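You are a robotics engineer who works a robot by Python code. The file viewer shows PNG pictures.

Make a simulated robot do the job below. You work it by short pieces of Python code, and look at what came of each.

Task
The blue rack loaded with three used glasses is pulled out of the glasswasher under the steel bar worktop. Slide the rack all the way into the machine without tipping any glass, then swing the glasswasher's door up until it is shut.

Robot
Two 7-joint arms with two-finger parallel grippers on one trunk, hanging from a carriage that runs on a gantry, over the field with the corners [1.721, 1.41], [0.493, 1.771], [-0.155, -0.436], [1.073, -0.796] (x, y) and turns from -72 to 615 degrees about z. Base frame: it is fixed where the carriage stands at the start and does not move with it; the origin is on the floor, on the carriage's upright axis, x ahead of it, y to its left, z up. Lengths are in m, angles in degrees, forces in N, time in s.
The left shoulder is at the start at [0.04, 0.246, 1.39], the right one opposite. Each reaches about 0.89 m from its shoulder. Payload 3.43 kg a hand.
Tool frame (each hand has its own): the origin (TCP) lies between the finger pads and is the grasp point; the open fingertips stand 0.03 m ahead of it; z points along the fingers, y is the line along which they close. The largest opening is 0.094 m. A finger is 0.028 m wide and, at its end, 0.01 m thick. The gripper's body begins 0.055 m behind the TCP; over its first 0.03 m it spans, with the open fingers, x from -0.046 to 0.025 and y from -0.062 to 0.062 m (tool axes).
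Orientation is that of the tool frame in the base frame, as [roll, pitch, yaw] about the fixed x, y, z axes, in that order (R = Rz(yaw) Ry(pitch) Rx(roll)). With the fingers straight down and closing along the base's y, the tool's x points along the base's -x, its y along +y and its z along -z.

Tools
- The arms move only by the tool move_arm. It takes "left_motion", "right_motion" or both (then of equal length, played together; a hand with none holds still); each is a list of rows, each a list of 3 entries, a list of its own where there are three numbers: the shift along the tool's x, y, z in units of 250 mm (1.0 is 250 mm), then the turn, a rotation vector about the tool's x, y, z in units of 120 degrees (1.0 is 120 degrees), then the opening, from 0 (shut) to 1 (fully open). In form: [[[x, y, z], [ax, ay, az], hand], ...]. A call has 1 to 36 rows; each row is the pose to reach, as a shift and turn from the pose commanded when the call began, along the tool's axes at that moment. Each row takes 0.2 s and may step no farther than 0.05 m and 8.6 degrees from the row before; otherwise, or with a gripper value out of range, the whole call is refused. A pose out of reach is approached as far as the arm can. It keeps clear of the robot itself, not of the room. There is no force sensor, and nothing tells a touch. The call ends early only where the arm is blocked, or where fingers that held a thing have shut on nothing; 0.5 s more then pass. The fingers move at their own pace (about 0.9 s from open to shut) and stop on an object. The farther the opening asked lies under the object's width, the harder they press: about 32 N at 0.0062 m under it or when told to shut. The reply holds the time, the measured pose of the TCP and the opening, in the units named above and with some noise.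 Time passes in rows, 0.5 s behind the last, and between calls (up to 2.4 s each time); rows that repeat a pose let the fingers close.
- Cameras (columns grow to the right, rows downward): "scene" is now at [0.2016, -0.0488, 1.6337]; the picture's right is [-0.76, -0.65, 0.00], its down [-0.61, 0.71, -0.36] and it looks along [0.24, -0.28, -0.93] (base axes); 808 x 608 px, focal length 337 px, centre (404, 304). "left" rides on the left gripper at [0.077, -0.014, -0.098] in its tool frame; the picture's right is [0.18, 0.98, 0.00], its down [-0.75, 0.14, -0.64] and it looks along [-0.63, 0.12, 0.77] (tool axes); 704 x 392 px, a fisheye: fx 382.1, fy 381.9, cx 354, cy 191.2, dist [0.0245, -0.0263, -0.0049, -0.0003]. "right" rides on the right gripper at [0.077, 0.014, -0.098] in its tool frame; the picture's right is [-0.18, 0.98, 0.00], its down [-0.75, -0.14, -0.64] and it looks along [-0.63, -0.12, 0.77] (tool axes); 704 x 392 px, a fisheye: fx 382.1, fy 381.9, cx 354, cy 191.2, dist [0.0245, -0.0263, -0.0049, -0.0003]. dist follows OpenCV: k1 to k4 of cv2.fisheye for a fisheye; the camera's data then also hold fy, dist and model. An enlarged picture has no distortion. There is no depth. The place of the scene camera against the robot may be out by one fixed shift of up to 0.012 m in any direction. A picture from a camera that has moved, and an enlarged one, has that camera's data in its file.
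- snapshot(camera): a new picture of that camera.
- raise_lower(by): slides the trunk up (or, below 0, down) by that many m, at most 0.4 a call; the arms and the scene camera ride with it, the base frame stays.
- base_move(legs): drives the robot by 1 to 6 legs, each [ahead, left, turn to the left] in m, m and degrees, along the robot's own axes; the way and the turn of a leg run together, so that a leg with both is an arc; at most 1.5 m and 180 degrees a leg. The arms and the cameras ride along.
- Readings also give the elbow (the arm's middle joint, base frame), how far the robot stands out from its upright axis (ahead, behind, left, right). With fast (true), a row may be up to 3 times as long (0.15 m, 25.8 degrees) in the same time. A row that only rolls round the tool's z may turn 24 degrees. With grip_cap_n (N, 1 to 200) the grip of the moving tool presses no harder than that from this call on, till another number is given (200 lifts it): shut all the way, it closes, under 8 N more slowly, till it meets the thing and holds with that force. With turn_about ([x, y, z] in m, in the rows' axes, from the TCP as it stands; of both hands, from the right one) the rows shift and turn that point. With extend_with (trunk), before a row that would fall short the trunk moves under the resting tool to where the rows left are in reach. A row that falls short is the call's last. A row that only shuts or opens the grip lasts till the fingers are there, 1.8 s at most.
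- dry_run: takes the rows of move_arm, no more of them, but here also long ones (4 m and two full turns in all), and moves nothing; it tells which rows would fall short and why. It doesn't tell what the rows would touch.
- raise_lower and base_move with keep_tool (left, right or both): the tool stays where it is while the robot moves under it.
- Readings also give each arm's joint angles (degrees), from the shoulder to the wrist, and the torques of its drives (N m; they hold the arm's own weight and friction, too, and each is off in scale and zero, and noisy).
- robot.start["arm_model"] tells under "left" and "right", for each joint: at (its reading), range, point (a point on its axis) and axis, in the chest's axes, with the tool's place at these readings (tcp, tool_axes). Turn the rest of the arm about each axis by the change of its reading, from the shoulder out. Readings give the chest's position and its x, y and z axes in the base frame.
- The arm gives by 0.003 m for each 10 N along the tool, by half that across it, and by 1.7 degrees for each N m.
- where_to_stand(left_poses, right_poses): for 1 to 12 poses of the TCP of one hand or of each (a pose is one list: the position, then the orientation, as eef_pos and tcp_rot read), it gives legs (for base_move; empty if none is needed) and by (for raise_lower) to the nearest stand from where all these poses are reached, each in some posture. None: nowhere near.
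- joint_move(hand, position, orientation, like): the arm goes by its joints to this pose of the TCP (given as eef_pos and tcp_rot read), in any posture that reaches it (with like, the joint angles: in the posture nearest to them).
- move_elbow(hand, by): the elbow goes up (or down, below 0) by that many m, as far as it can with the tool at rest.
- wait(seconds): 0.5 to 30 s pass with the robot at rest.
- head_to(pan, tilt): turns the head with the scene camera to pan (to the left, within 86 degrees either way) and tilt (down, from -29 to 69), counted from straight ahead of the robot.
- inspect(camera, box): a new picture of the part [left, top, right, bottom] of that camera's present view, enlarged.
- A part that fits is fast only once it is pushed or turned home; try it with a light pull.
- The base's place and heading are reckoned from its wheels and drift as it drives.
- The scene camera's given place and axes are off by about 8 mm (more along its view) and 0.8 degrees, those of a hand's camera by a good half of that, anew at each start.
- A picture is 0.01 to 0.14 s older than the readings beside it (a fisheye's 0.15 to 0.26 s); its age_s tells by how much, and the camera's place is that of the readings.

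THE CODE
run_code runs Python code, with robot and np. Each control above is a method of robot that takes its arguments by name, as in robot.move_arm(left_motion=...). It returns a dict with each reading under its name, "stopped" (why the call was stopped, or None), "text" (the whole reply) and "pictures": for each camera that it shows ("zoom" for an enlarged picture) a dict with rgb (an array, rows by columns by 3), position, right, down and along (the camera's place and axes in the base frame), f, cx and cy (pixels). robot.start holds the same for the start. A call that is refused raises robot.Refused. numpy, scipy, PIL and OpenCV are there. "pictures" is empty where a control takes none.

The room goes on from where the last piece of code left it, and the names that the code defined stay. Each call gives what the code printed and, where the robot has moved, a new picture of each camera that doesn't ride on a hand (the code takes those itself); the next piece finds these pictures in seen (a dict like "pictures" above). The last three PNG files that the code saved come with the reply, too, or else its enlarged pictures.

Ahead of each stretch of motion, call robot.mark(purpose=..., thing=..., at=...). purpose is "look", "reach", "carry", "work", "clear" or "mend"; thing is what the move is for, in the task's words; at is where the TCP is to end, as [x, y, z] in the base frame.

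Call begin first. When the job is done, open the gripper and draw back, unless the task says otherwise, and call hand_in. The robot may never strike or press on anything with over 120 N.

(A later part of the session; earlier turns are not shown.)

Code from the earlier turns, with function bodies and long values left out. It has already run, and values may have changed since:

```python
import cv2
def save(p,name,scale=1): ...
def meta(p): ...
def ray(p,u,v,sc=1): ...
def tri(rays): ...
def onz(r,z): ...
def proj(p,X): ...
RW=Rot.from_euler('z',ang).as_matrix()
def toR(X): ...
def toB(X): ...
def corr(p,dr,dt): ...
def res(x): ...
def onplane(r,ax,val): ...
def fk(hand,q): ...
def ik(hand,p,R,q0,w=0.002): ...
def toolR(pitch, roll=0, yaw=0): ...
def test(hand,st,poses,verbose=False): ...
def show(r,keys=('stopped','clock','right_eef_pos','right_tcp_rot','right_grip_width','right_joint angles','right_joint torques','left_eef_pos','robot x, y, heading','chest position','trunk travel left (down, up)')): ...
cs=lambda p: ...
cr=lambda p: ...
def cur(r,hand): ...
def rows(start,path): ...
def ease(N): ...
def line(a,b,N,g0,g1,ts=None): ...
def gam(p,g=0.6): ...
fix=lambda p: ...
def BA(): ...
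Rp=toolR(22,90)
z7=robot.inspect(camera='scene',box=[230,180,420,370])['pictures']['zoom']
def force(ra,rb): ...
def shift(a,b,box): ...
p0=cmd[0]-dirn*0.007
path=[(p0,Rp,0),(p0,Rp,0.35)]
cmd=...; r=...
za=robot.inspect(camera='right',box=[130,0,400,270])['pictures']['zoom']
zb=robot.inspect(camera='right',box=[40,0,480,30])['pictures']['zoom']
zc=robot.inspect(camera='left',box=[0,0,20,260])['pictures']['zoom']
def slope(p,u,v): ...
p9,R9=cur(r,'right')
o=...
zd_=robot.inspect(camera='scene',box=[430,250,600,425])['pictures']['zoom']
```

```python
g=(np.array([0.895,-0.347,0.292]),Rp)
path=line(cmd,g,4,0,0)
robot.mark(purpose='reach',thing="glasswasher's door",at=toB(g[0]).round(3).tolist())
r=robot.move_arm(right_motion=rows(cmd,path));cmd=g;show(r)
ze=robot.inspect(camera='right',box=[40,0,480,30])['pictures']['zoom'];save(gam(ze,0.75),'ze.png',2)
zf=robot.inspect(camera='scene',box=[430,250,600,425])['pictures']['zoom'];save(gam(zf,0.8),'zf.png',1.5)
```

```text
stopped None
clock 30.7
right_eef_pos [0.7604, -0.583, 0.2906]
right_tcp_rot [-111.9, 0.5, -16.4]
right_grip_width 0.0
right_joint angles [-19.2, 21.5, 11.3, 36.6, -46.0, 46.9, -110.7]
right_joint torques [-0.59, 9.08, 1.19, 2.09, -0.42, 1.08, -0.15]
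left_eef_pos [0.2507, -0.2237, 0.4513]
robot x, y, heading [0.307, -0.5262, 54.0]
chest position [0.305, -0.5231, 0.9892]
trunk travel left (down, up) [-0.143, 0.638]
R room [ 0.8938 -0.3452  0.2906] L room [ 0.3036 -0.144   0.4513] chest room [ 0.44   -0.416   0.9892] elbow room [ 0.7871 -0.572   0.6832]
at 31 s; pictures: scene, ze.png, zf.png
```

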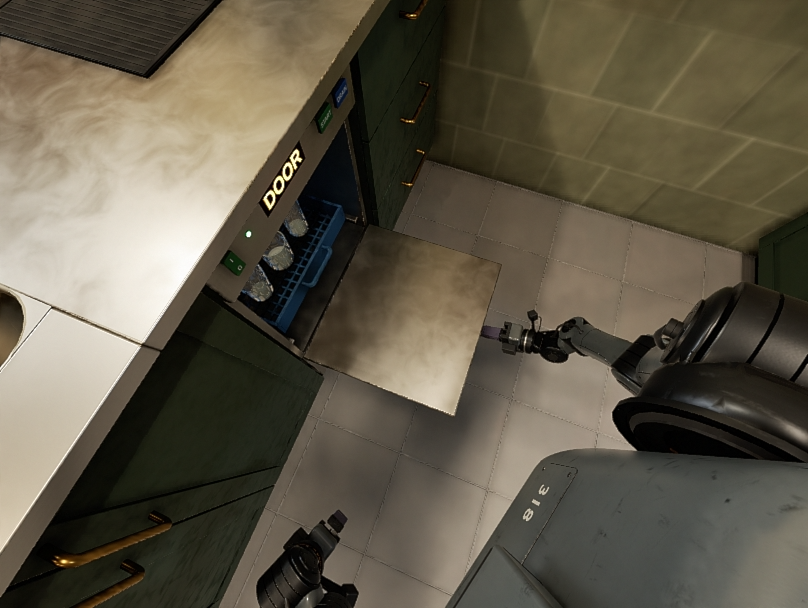

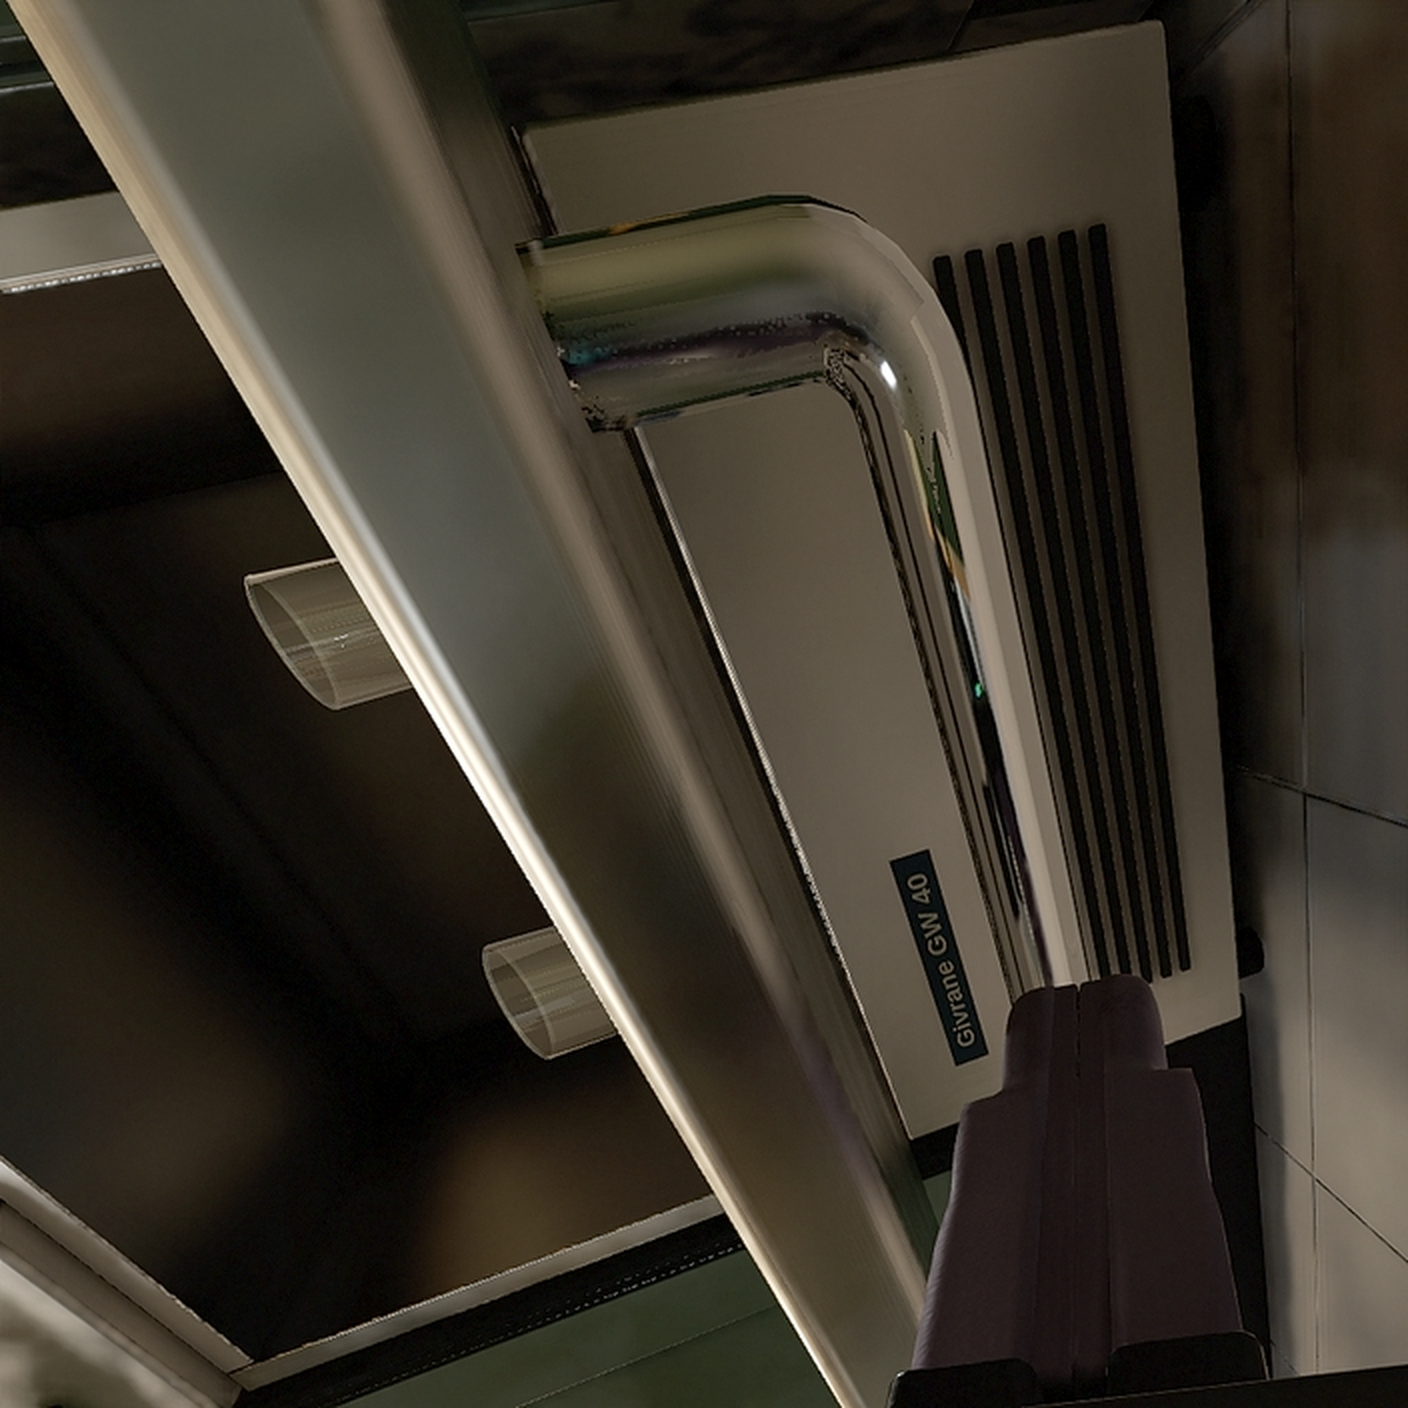

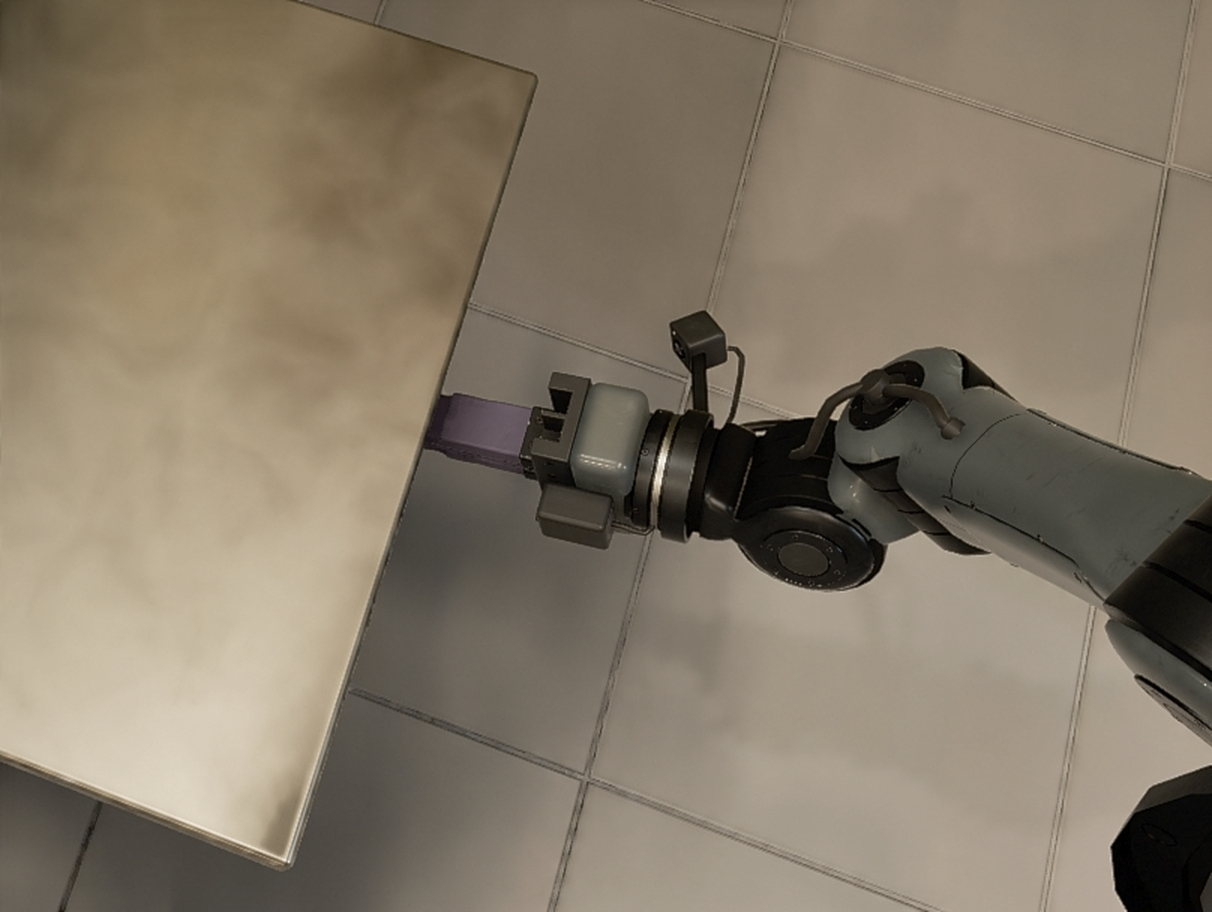

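```python
for k,a,b in [('root',(468,153),(594,432)),('knee',(680,90),(835,365)),('glint',(718,79),(888,374)),('label',(856,789),(890,861)),('vent',(1055,149),(1104,224)),('panelcorner',(882,1075),(912,1139))]:
    X,e=tri([ray(cr(zb),*a,2),ray(cr(ze),*b,2)]);print(k,toR(X),e)
for k,l in dict(top=[(5,0),(412,688),(840,1405)],bot=[(420,60),(720,780),(925,1270)],far=[(636,430),(912,1139)],bar_top=[(868,450),(945,750),(1013,1000)],bar_bot=[(985,450),(1042,750),(1088,975)]).items():
    for u,v in l:
        o,s_,su=slope(ze,u,v);print(k,round(s_,4),round(su,3),'z at n=-.328',round(o[2]+s_*(-0.328-o[1]),4),'at -.29',round(o[2]+s_*(-0.29-o[1]),4),'at .1',round(o[2]+s_*(0.1-o[1]),4))
print(o)
pn,Rn=cur(r,'right')
print('edge',toR(onz(ray(cs(zf),432,422,1.5),0.335)),'step seen',toR(onz(ray(cs(zf),447,417,1.5),pn[2]+0.0134)),'step model',pn+Rn@[0,-0.0145,0])
print('tip seen',toR(onz(ray(cs(zd_),603,657,2),p9[2]-0.003)),p9+R9@[0,-0.008,0.03])
```

```text
root [ 0.9775 -0.2723  0.314 ] [0.0001, 0.0001]
knee [ 0.9775 -0.2825  0.284 ] [0.0004, 0.0004]
glint [ 0.9746 -0.2959  0.2809] [0.0003, 0.0003]
label [0.8124 0.112  0.2502] [0.0003, 0.0003]
vent [1.0415 0.1096 0.0697] [0.0005, 0.0005]
panelcorner [0.6327 0.1084 0.2971] [0.0008, 0.0008]
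top 0.2167 0.315 z at n=-.328 0.3372 at -.29 0.3454 at .1 0.4299
top 0.2185 -0.032 z at n=-.328 0.3373 at -.29 0.3457 at .1 0.4309
top 0.2187 -1.008 z at n=-.328 0.3374 at -.29 0.3457 at .1 0.4309
bot 0.0127 0.274 z at n=-.328 0.3154 at -.29 0.3158 at .1 0.3208
bot 0.0152 -0.158 z at n=-.328 0.3156 at -.29 0.3162 at .1 0.3221
bot 0.018 -0.821 z at n=-.328 0.3159 at -.29 0.3166 at .1 0.3236
far -0.0307 0.088 z at n=-.328 0.3107 at -.29 0.3096 at .1 0.2976
far -0.0325 -0.607 z at n=-.328 0.3105 at -.29 0.3093 at .1 0.2966
bar_top -0.2081 0.045 z at n=-.328 0.2918 at -.29 0.2839 at .1 0.2027
bar_top -0.2067 -0.189 z at n=-.328 0.2919 at -.29 0.2841 at .1 0.2035
bar_top -0.2097 -0.472 z at n=-.328 0.2916 at -.29 0.2837 at .1 0.2019
bar_bot -0.311 0.027 z at n=-.328 0.2808 at -.29 0.269 at .1 0.1477
bar_bot -0.3091 -0.215 z at n=-.328 0.281 at -.29 0.2693 at .1 0.1487
bar_bot -0.3114 -0.475 z at n=-.328 0.2808 at -.29 0.2689 at .1 0.1475
[ 0.9626 -0.4348  0.314 ]
edge [ 0.8745 -0.3306  0.335 ] step seen [ 0.8913 -0.341   0.304 ] step model [ 0.894  -0.3398  0.3041]
tip seen [ 0.8577 -0.3586  0.2841] [ 0.8604 -0.3583  0.2834]
at 31 s; pictures: none, as the robot has not moved
```

```python
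H=np.array([0.098,0.311]); B0=np.array([-0.288,0.2762])
def bar(th,H=H):
    c_,s_=np.cos(np.radians(th)),np.sin(np.radians(th)); v=B0-H
    return H+np.array([c_*v[0]+s_*v[1],-s_*v[0]+c_*v[1]])
def dpose(th,ph,u,H=H,off=0.015):
    R=toolR(ph,90); return np.r_[u,bar(th,H)]-off*R[:,2],R
for u in [0.865]:
    gp=dpose(0,15,u)
    pre=(gp[0]-0.032*gp[1][:,2],gp[1])
    path=line(cmd,pre,3,0.26,0.26)+line(pre,gp,3,0.26,0.26)
    arc=[(*dpose(th,15+7*th/88,u),0.26) for th in np.linspace(0,88,19)[1:]]
    print(u,gp[0],pre[0],arc[-1][0],robot.dry_run(right_motion=rows(cmd,path+arc))['text'])
test('right',(0.44,-0.416,70.6,0.989),[p[:2] for p in (path[2::3]+arc[1::2])],True)
```

```text
0.865 [ 0.865  -0.3025  0.2801] [ 0.865  -0.3334  0.2884] [0.865  0.0358 0.7012] every row is in reach
[-20.  24. -22.  40.  12.  61. -64.] 0.0 38 elbow [ 0.7774 -0.5769  0.683 ]
[-15.  22. -23.  36.  11.  60. -65.] 0.0 34 elbow [ 0.7769 -0.5504  0.674 ]
[-26.  36. -37.  64.  34.  41. -47.] 0.0 40 elbow [ 0.8263 -0.6172  0.7221]
[-26.  51. -51.  82.  48.  25. -40.] 0.0 36 elbow [ 0.8934 -0.6209  0.773 ]
[-23.  63. -58.  98.  52.  14. -41.] 0.0 32 elbow [ 0.9414 -0.608   0.8205]
[-17.  72. -64. 110.  53.   5. -41.] 0.0 31 elbow [ 0.974  -0.5881  0.862 ]
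[ -9.  79. -66. 120.  49.  -3. -41.] 0.0 24 elbow [ 0.9929 -0.5708  0.8942]
[ -1.  81. -63. 125.  41. -12. -38.] 0.0 19 elbow [ 1.0016 -0.5584  0.9104]
[  8.  80. -59. 126.  28. -19. -33.] 0.0 18 elbow [ 1.0046 -0.5433  0.9053]
[ 16.  73. -53. 123.  13. -25. -28.] 0.0 21 elbow [ 1.0016 -0.5175  0.877 ]
[ 24.  64. -49. 116.  -1. -28. -25.] 0.0 28 elbow [ 0.9911 -0.4735  0.84  ]
at 31 s; pictures: scene
```

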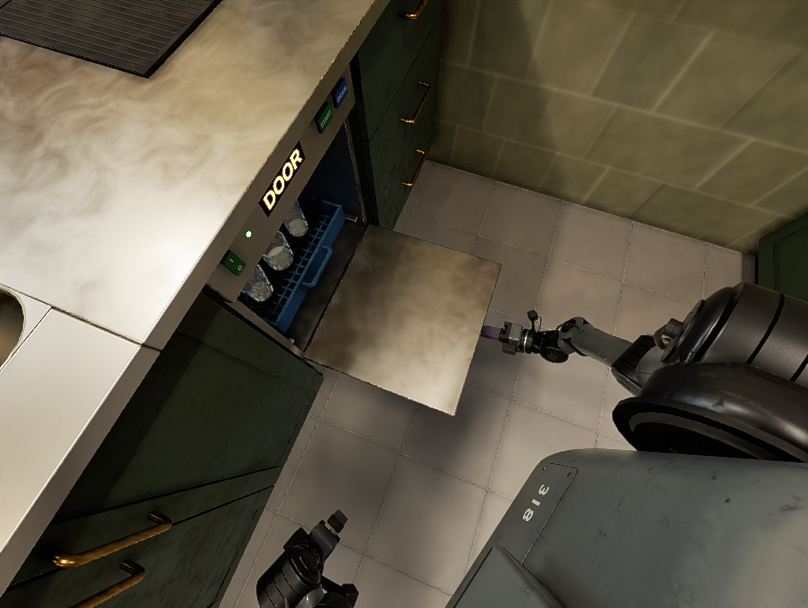

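```python
for ud in [0.895,0.88,0.865]:
    gp=dpose(0,15,ud)
    pre=(gp[0]-0.032*gp[1][:,2],gp[1])
    path=line(cmd,pre,4,0.26,0.26,np.arange(1,5)/4)+line(pre,gp,4,0.26,0.26)
    arc=[(*dpose(th,15+7*th/88,ud),0.26) for th in np.linspace(0,88,19)[1:]]
    txt=robot.dry_run(right_motion=rows(cmd,path+arc))['text'];print(ud,txt)
    if 'every row is in reach' in txt: break
robot.mark(purpose='reach',thing="glasswasher's door",at=toB(gp[0]).round(3).tolist())
r=robot.move_arm(right_motion=rows(cmd,path));cmd=gp;show(r);print(cmd[0])
zg=robot.inspect(camera='right',box=[200,0,500,280])['pictures']['zoom'];save(gam(zg,0.75),'zg.png',1.5)
```

```text
0.895 every row is in reach
stopped None
clock 32.8
right_eef_pos [0.7703, -0.5415, 0.2808]
right_tcp_rot [-105.1, 0.2, -16.3]
right_grip_width 0.0239
right_joint angles [-5.3, 22.2, -9.4, 18.3, -30.9, 66.3, -99.8]
right_joint torques [2.12, 9.34, 0.76, 1.28, -0.2, 1.03, -0.19]
left_eef_pos [0.2504, -0.2242, 0.4512]
robot x, y, heading [0.307, -0.5262, 54.0]
chest position [0.3048, -0.5234, 0.9892]
trunk travel left (down, up) [-0.143, 0.638]
R room [ 0.8917 -0.3026  0.2808] L room [ 0.3034 -0.1446  0.4512] chest room [ 0.4399 -0.4163  0.9892] elbow room [ 0.8032 -0.4985  0.6687]
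[ 0.895  -0.3025  0.2801]
at 33 s; pictures: scene, zg.png
```

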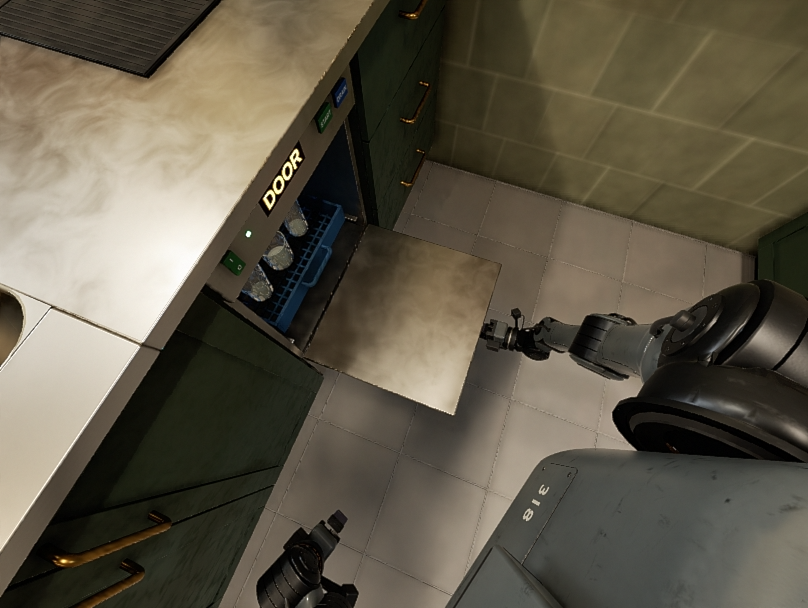

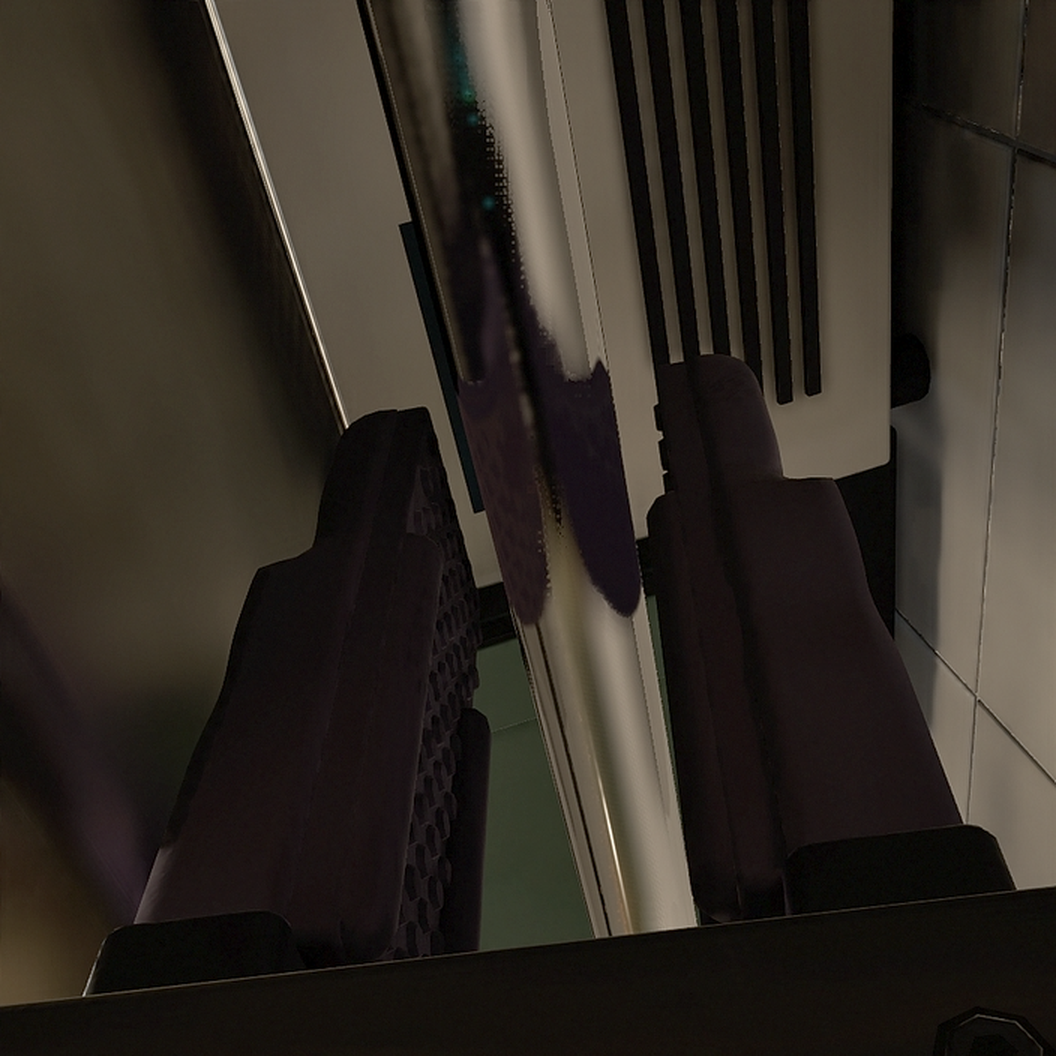

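```python
r=robot.move_arm(right_motion=[[[0,0,0],[0,0,0],0]],grip_cap_n=18);print(r['right_grip_width'],cur(r,'right')[0],r['right_joint torques'])
ph=lambda th: 15+7*th/88
if 0.008<r['right_grip_width']<0.018:
    path=[(*dpose(th,ph(th),ud),0) for th in 45*ease(15)]
    robot.mark(purpose='work',thing="glasswasher's door",at=toB(path[-1][0]).round(3).tolist())
    r=robot.move_arm(right_motion=rows(cmd,path));cmd=path[-1][:2];show(r);print(cmd[0])
    zh=robot.inspect(camera='right',box=[200,0,500,280])['pictures']['zoom'];save(gam(zh,0.75),'zh.png',1.5)
    rh=robot.snapshot(camera='right')['pictures']['right'];save(gam(rh,0.75),'rh.png',2)
    zi=robot.inspect(camera='scene',box=[290,170,540,390])['pictures']['zoom'];save(gam(zi,0.75),'zi.png',2)
```

```text
0.0162 [ 0.8932 -0.303   0.2808] [2.41, 7.92, 0.09, 0.78, -0.34, 1.34, -0.07]
stopped None
clock 37.2
right_eef_pos [0.7936, -0.4701, 0.5608]
right_tcp_rot [-111.0, 0.3, -16.3]
right_grip_width 0.0163
right_joint angles [-31.7, -0.8, 42.6, 113.3, -59.9, -2.5, -80.4]
right_joint torques [10.35, 5.04, -1.14, 18.51, 0.87, 6.09, 0.08]
left_eef_pos [0.2487, -0.2277, 0.4488]
robot x, y, heading [0.307, -0.5262, 54.0]
chest position [0.3042, -0.525, 0.9896]
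trunk travel left (down, up) [-0.143, 0.638]
R room [ 0.8939 -0.2275  0.5608] L room [ 0.3028 -0.1484  0.4488] chest room [ 0.4398 -0.418   0.9896] elbow room [ 0.6467 -0.6133  0.6873]
[ 0.895  -0.2138  0.5641]
at 37 s; pictures: scene, zh.png, rh.png, zi.png
```

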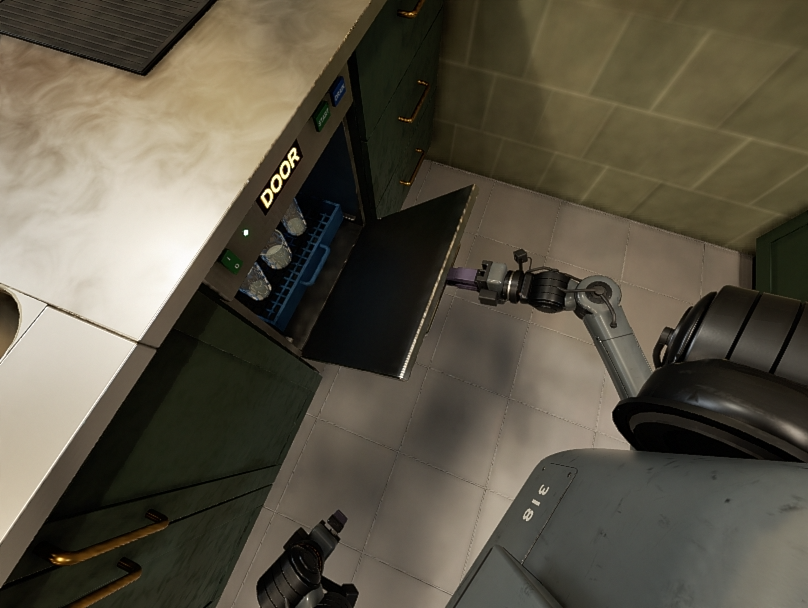

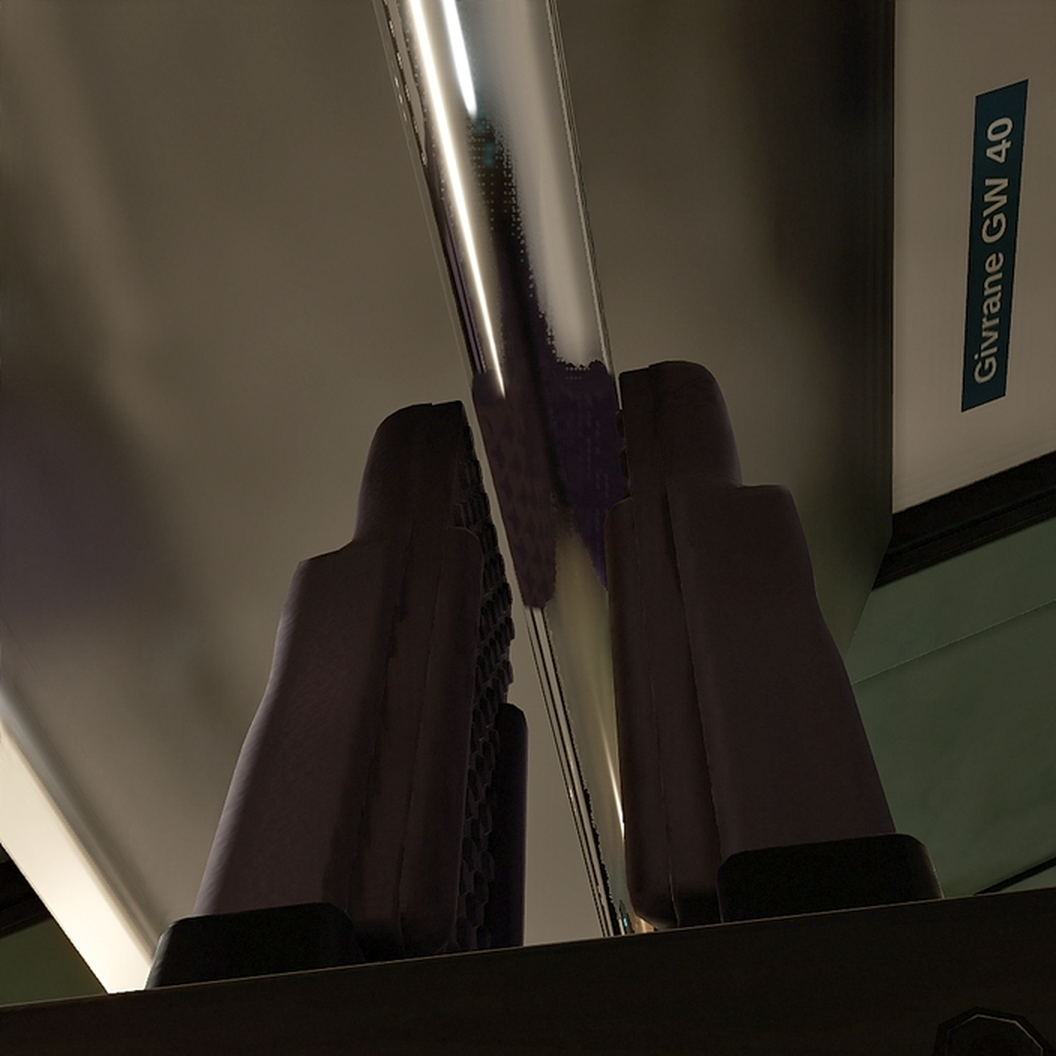

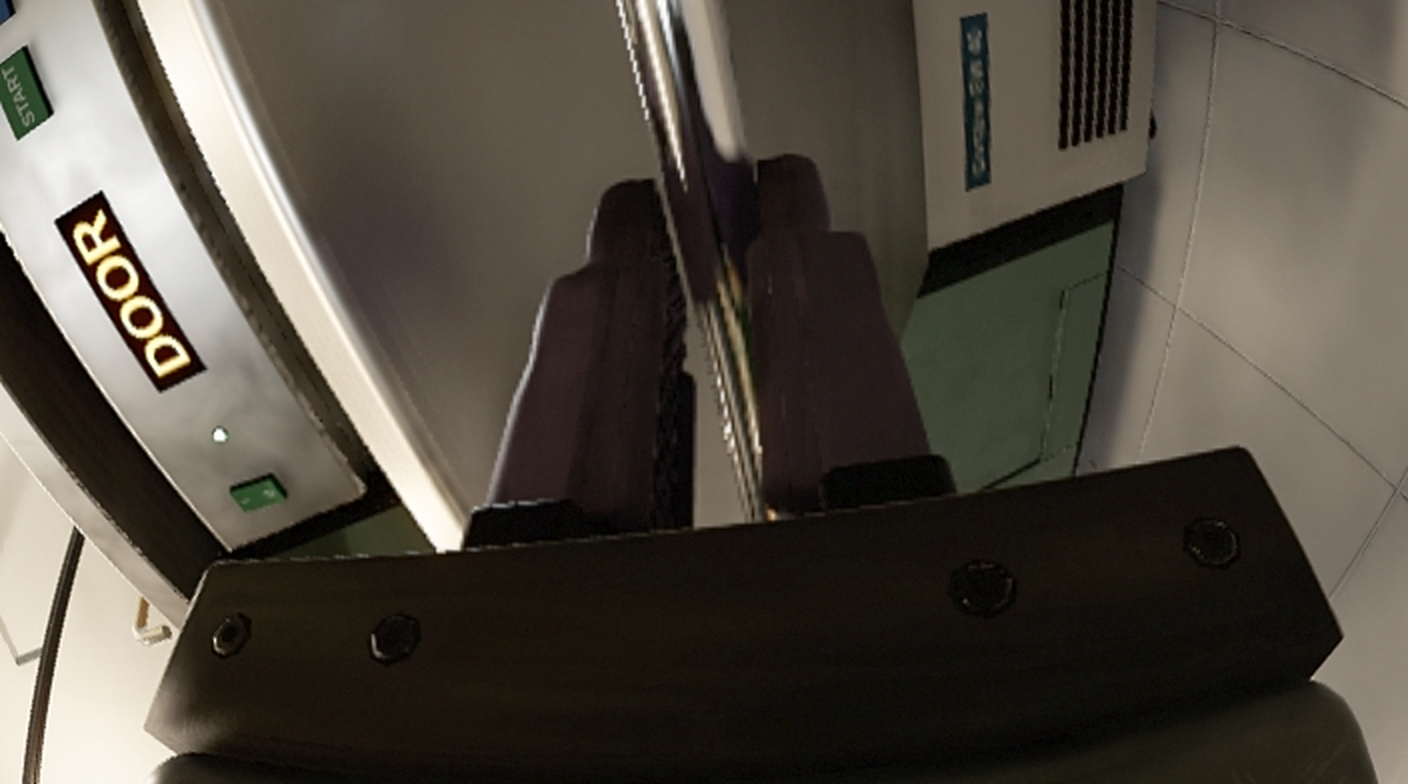

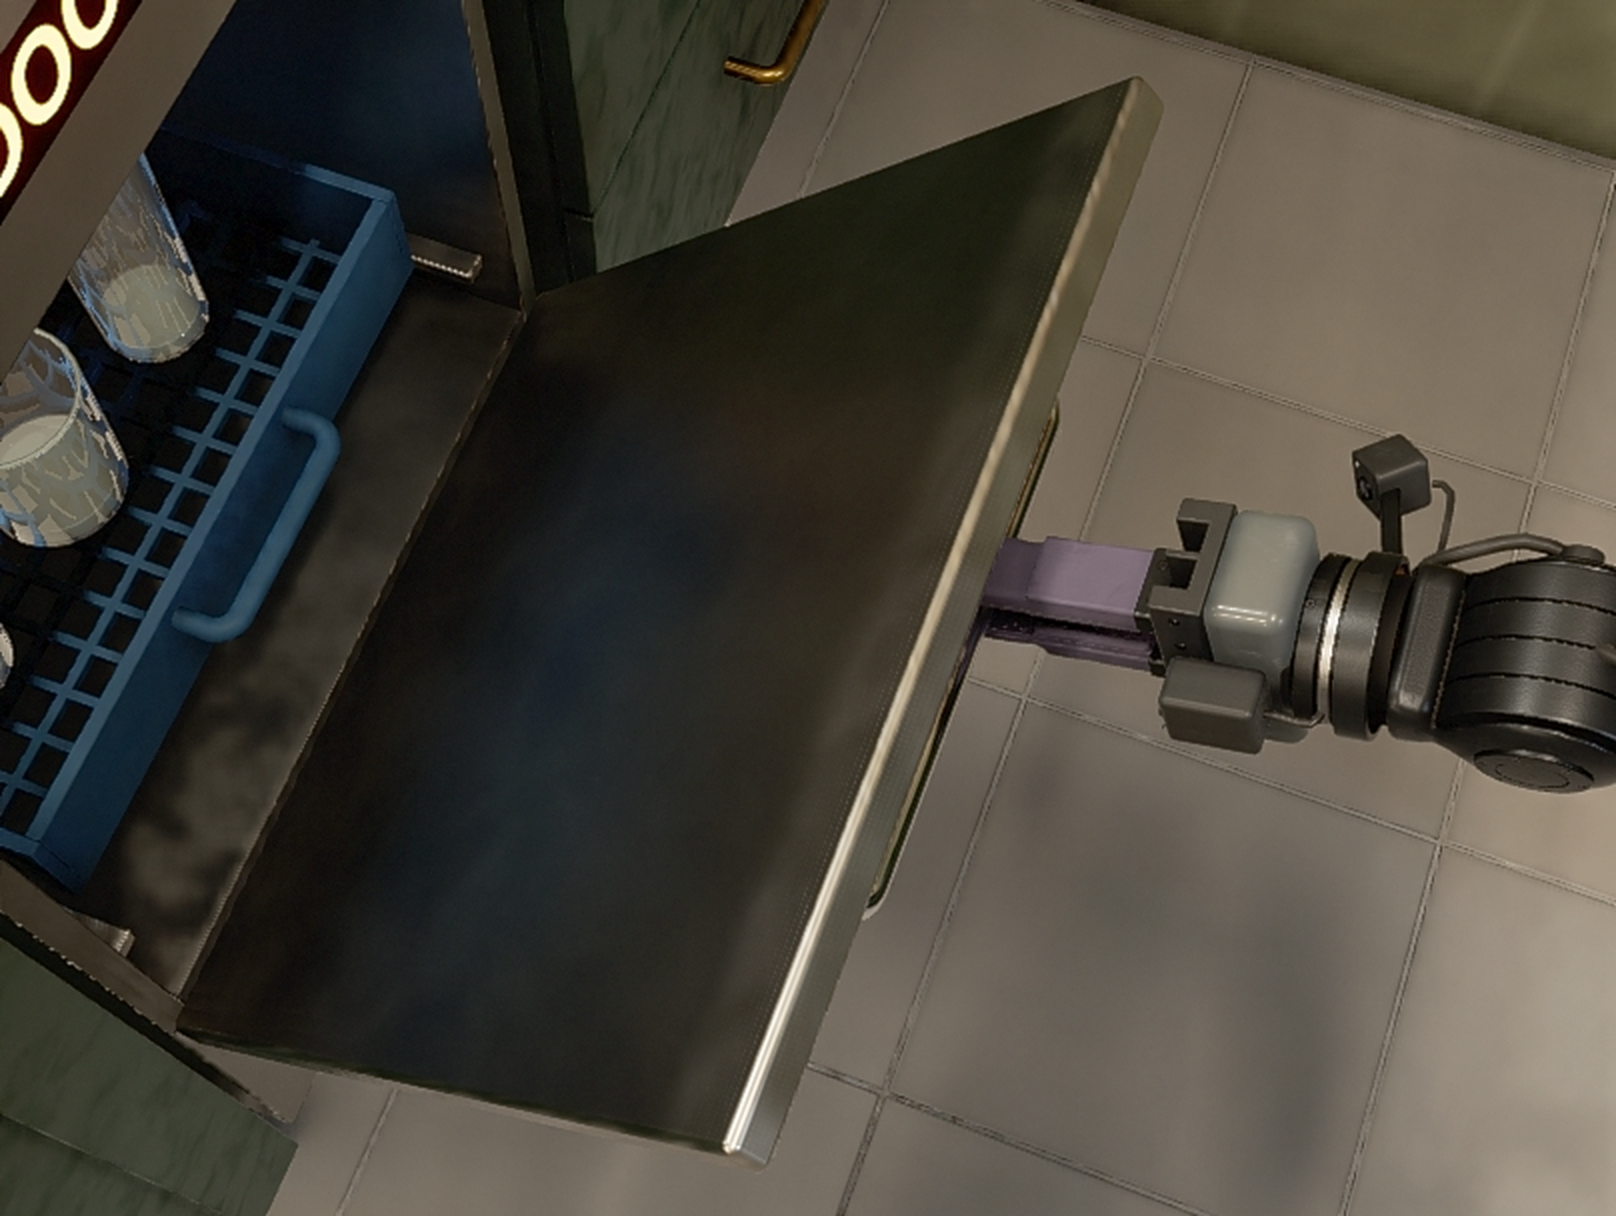

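```python
free=[([2.0,1.3,34.5,87.2,-2.7,-89.6,-31.8],[9.7,6.44,-0.74,8.9,0.1,0.16,-0.15]),([-45.9,3.3,33.4,105.5,-47.6,12.5,-89.],[-4.6,4.2,2.7,7.05,0.06,1.07,-0.15]),([-29.8,4.8,24.9,89.1,-42.5,8.3,-95.3],[-0.35,4.33,1.33,7.68,-0.02,1.07,-0.17]),([-24.5,20.3,9.2,38.2,-43.8,51.5,-111.3],[-2.96,7.95,1.63,2.02,-0.4,0.92,-0.12]),([-19.2,21.5,11.3,36.6,-46.0,46.9,-110.7],[-0.59,9.08,1.19,2.09,-0.42,1.08,-0.15]),([-5.3,22.2,-9.4,18.3,-30.9,66.3,-99.8],[2.12,9.34,0.76,1.28,-0.2,1.03,-0.19])]
def Yg(q):
    tcp,R,ps,axs=fk('right',np.array(q));cols=[]
    for pt,nj in [(ps[3],3),(ps[4],4),(ps[5],5),(tcp,7)]:
        c_=np.cross(axs,pt-ps)[:,2];c_[nj:]=0;cols.append(c_)
    return np.array(cols).T
A=np.vstack([Yg(q) for q,_ in free]);b=np.concatenate([t for _,t in free]);mg=np.linalg.lstsq(A,b,rcond=None)[0];print(mg,np.std(A@mg-b))
def load(r):
    q=r['right_joint angles'];tcp,R,ps,axs=fk('right',np.array(q));J=np.cross(axs,tcp+0.02*R[:,2]-ps)
    F=np.linalg.lstsq(J,np.array(r['right_joint torques'])-Yg(q)@mg,rcond=None)[0]
    return RW.T@np.array(r['chest axes']).T@F,R.T@F
print(load(r))
def barfit(p,l1,l2,sc,dia=0.0155):
    an=[]
    for u,v in (l1,l2):
        o,d=ray(cr(p),u,v,sc);o=toR(o);d=toR(d);an.append(np.arctan2(d[2],d[1]))
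    dist=dia/2/np.sin(abs(an[0]-an[1])/2);m=np.mean(an)
    return dist,o[1:]+dist*np.array([np.cos(m),np.sin(m)])
for dia in (0.0145,0.016):
    print(dia,barfit(ze,(945,750),(1042,750),2,dia),barfit(zg,(357,0),(552,0),1.5,dia),barfit(zh,(372,0),(557,0),1.5,dia),bar(45))
for k,(u,v,uu) in dict(in_near=(727,1152,0.634),out_near=(765,1170,0.634),in_far=(1135,74,1.093),out_far=(1165,103,1.093),low_near=(177,1032,0.634),low_far=(535,297,1.093)).items(): print(k,onplane(ray(cs(zi),u,v,2),0,uu))
```

```text
[28.0489  7.908  13.3623  5.0648] 0.41357833365771196
(array([-3.3636, 13.2518, 20.5679]), array([ -3.467 , -23.9241,   5.0592]))
0.0145 (np.float64(0.15118979465421162), array([-0.2883,  0.2763])) (np.float64(0.1034748166894072), array([-0.2913,  0.2765])) (np.float64(0.10888406447065145), array([-0.2122,  0.5527])) [-0.1996  0.5593]
0.016 (np.float64(0.16683011823913005), array([-0.2732,  0.2724])) (np.float64(0.11417910807107), array([-0.2808,  0.2747])) (np.float64(0.12014793320899471), array([-0.2013,  0.5497])) [-0.1996  0.5593]
in_near [ 0.634  -0.191   0.6096]
out_near [ 0.634  -0.2046  0.6026]
in_far [ 1.093  -0.1885  0.6285]
out_far [ 1.093  -0.2035  0.6176]
low_near [0.634  0.1296 0.2524]
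low_far [1.093  0.1142 0.3112]
at 37 s; pictures: none, as the robot has not moved
```

```python
zj=robot.inspect(camera='scene',box=[425,250,485,305])['pictures']['zoom']
pn,Rn=cur(r,'right')
im=cv2.resize(gam(zj,0.6),None,fx=2,fy=2,interpolation=cv2.INTER_CUBIC)
for a_,col in [(0,(255,0,0)),(0.015,(0,255,0)),(0.03,(0,128,255))]:
    for x_,y_ in [(-0.014,0),(-0.014,-0.022),(-0.014,0.022),(-0.04,0),(0.014,-0.022)]:
        uv=proj(cs(zj),toB(pn+Rn@[x_,y_,a_]))*2;cv2.circle(im,tuple(int(v) for v in uv),4,col,-1)
save(im,'zj.png')
zk=robot.inspect(camera='right',box=[290,50,420,200])['pictures']['zoom'];save(gam(zk,0.55),'zk.png',1.7)
```

```text
at 37 s; pictures: zj.png, zk.png
```

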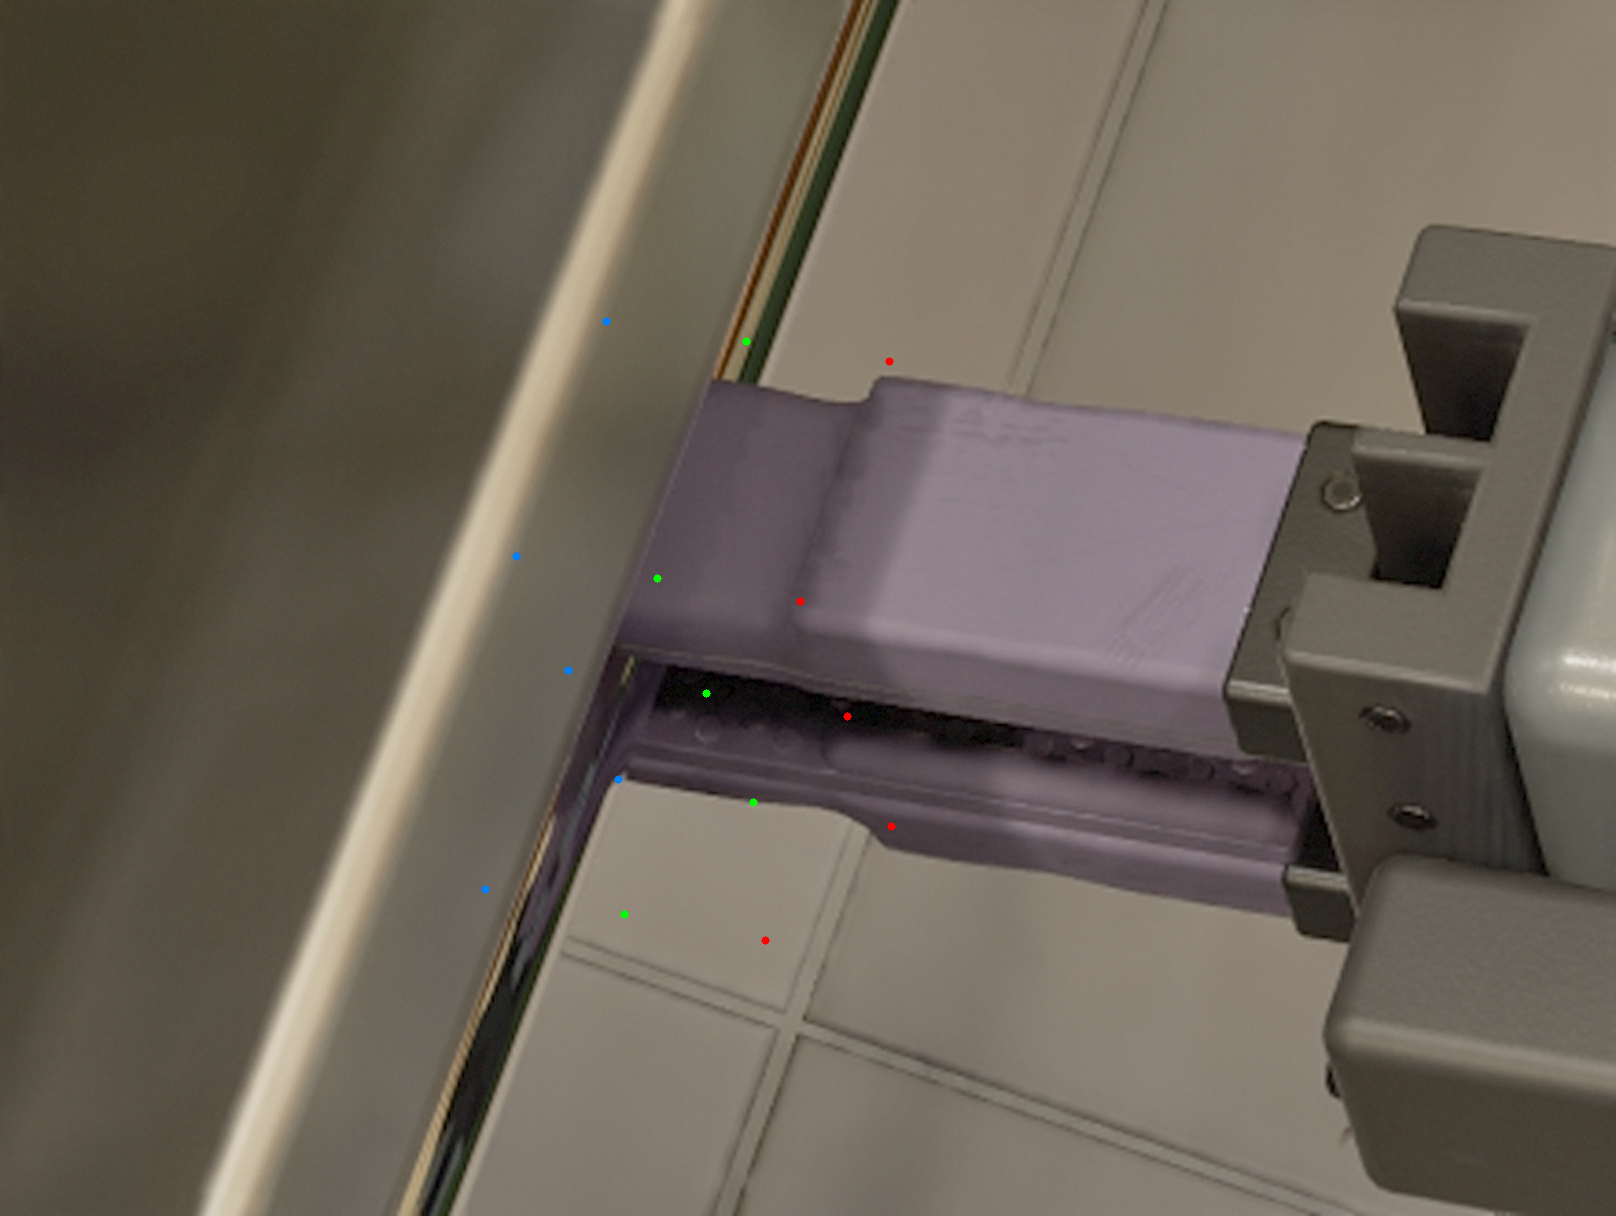

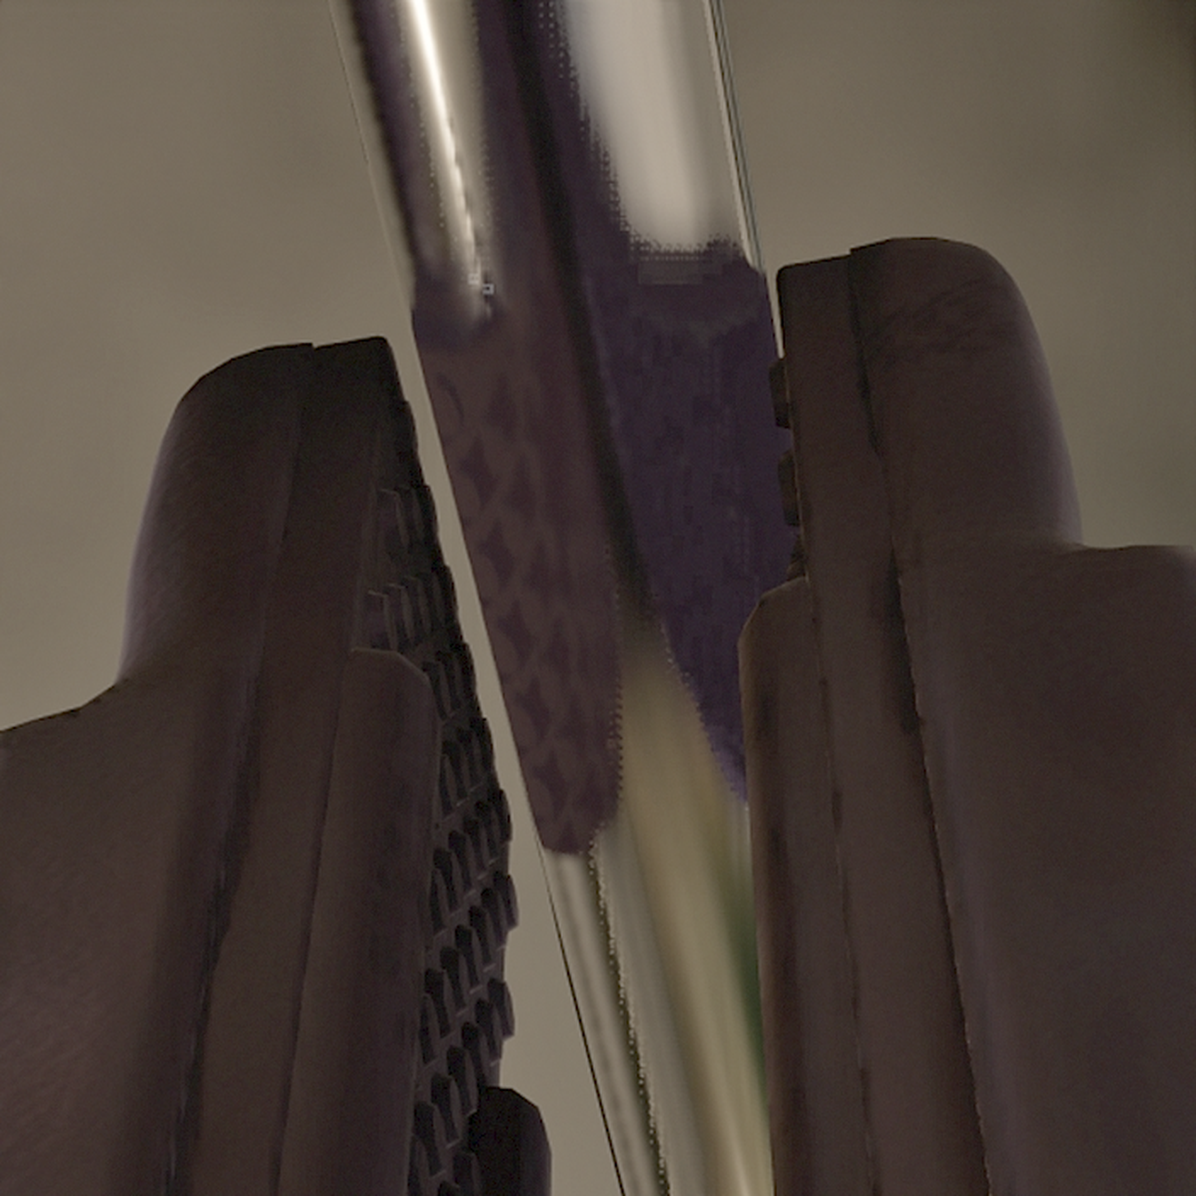

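```python
Rt=cmd[1]
path=[(cmd[0]+s_*Rt[:,2],Rt,g_) for s_,g_ in [(0.005,0),(0.009,0.23),(0.012,0.23),(0.016,0.23),(0.020,0.23),(0.024,0.23)]]
robot.mark(purpose='mend',thing="glasswasher's door",at=toB(path[-1][0]).round(3).tolist())
r=robot.move_arm(right_motion=rows(cmd,path));cmd=path[-1][:2];show(r);print(cmd[0],load(r))
def seat(name,box):
    zj=robot.inspect(camera='scene',box=box)['pictures']['zoom']
    pn,Rn=cur(r,'right')
    im=cv2.resize(gam(zj,0.6),None,fx=1.5,fy=1.5,interpolation=cv2.INTER_CUBIC)
    for a_,col in [(0,(255,0,0)),(0.015,(0,255,0)),(0.03,(0,128,255))]:
        for x_,y_ in [(-0.014,0),(-0.04,0),(0.045,0)]:
            uv=proj(cs(zj),toB(pn+Rn@[x_,y_,a_]))*1.5;cv2.circle(im,tuple(int(v) for v in uv),4,col,-1)
    save(im,name);return zj
zj=seat('zj2.png',[415,240,490,310])
zk=robot.inspect(camera='right',box=[200,0,500,280])['pictures']['zoom'];save(gam(zk,0.65),'zk2.png',1.5)
```

```text
stopped None
clock 39.0
right_eef_pos [0.8013, -0.4392, 0.551]
right_tcp_rot [-109.0, 0.5, -16.2]
right_grip_width 0.0233
right_joint angles [-28.0, -0.5, 39.7, 109.4, -57.8, -2.9, -82.6]
right_joint torques [6.93, 5.21, -0.22, 14.77, 0.64, 3.64, 0.01]
left_eef_pos [0.2483, -0.2243, 0.4499]
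robot x, y, heading [0.307, -0.5262, 54.0]
chest position [0.3042, -0.5244, 0.9895]
trunk travel left (down, up) [-0.143, 0.638]
R room [ 0.8926 -0.1957  0.551 ] L room [ 0.3014 -0.1453  0.4499] chest room [ 0.4396 -0.4175  0.9895] elbow room [ 0.6555 -0.5961  0.6783]
[ 0.895  -0.191   0.5565] (array([-1.9225,  6.8352, 12.556 ]), array([ -2.0284, -14.0817,   2.3796]))
at 39 s; pictures: scene, zj2.png, zk2.png
```

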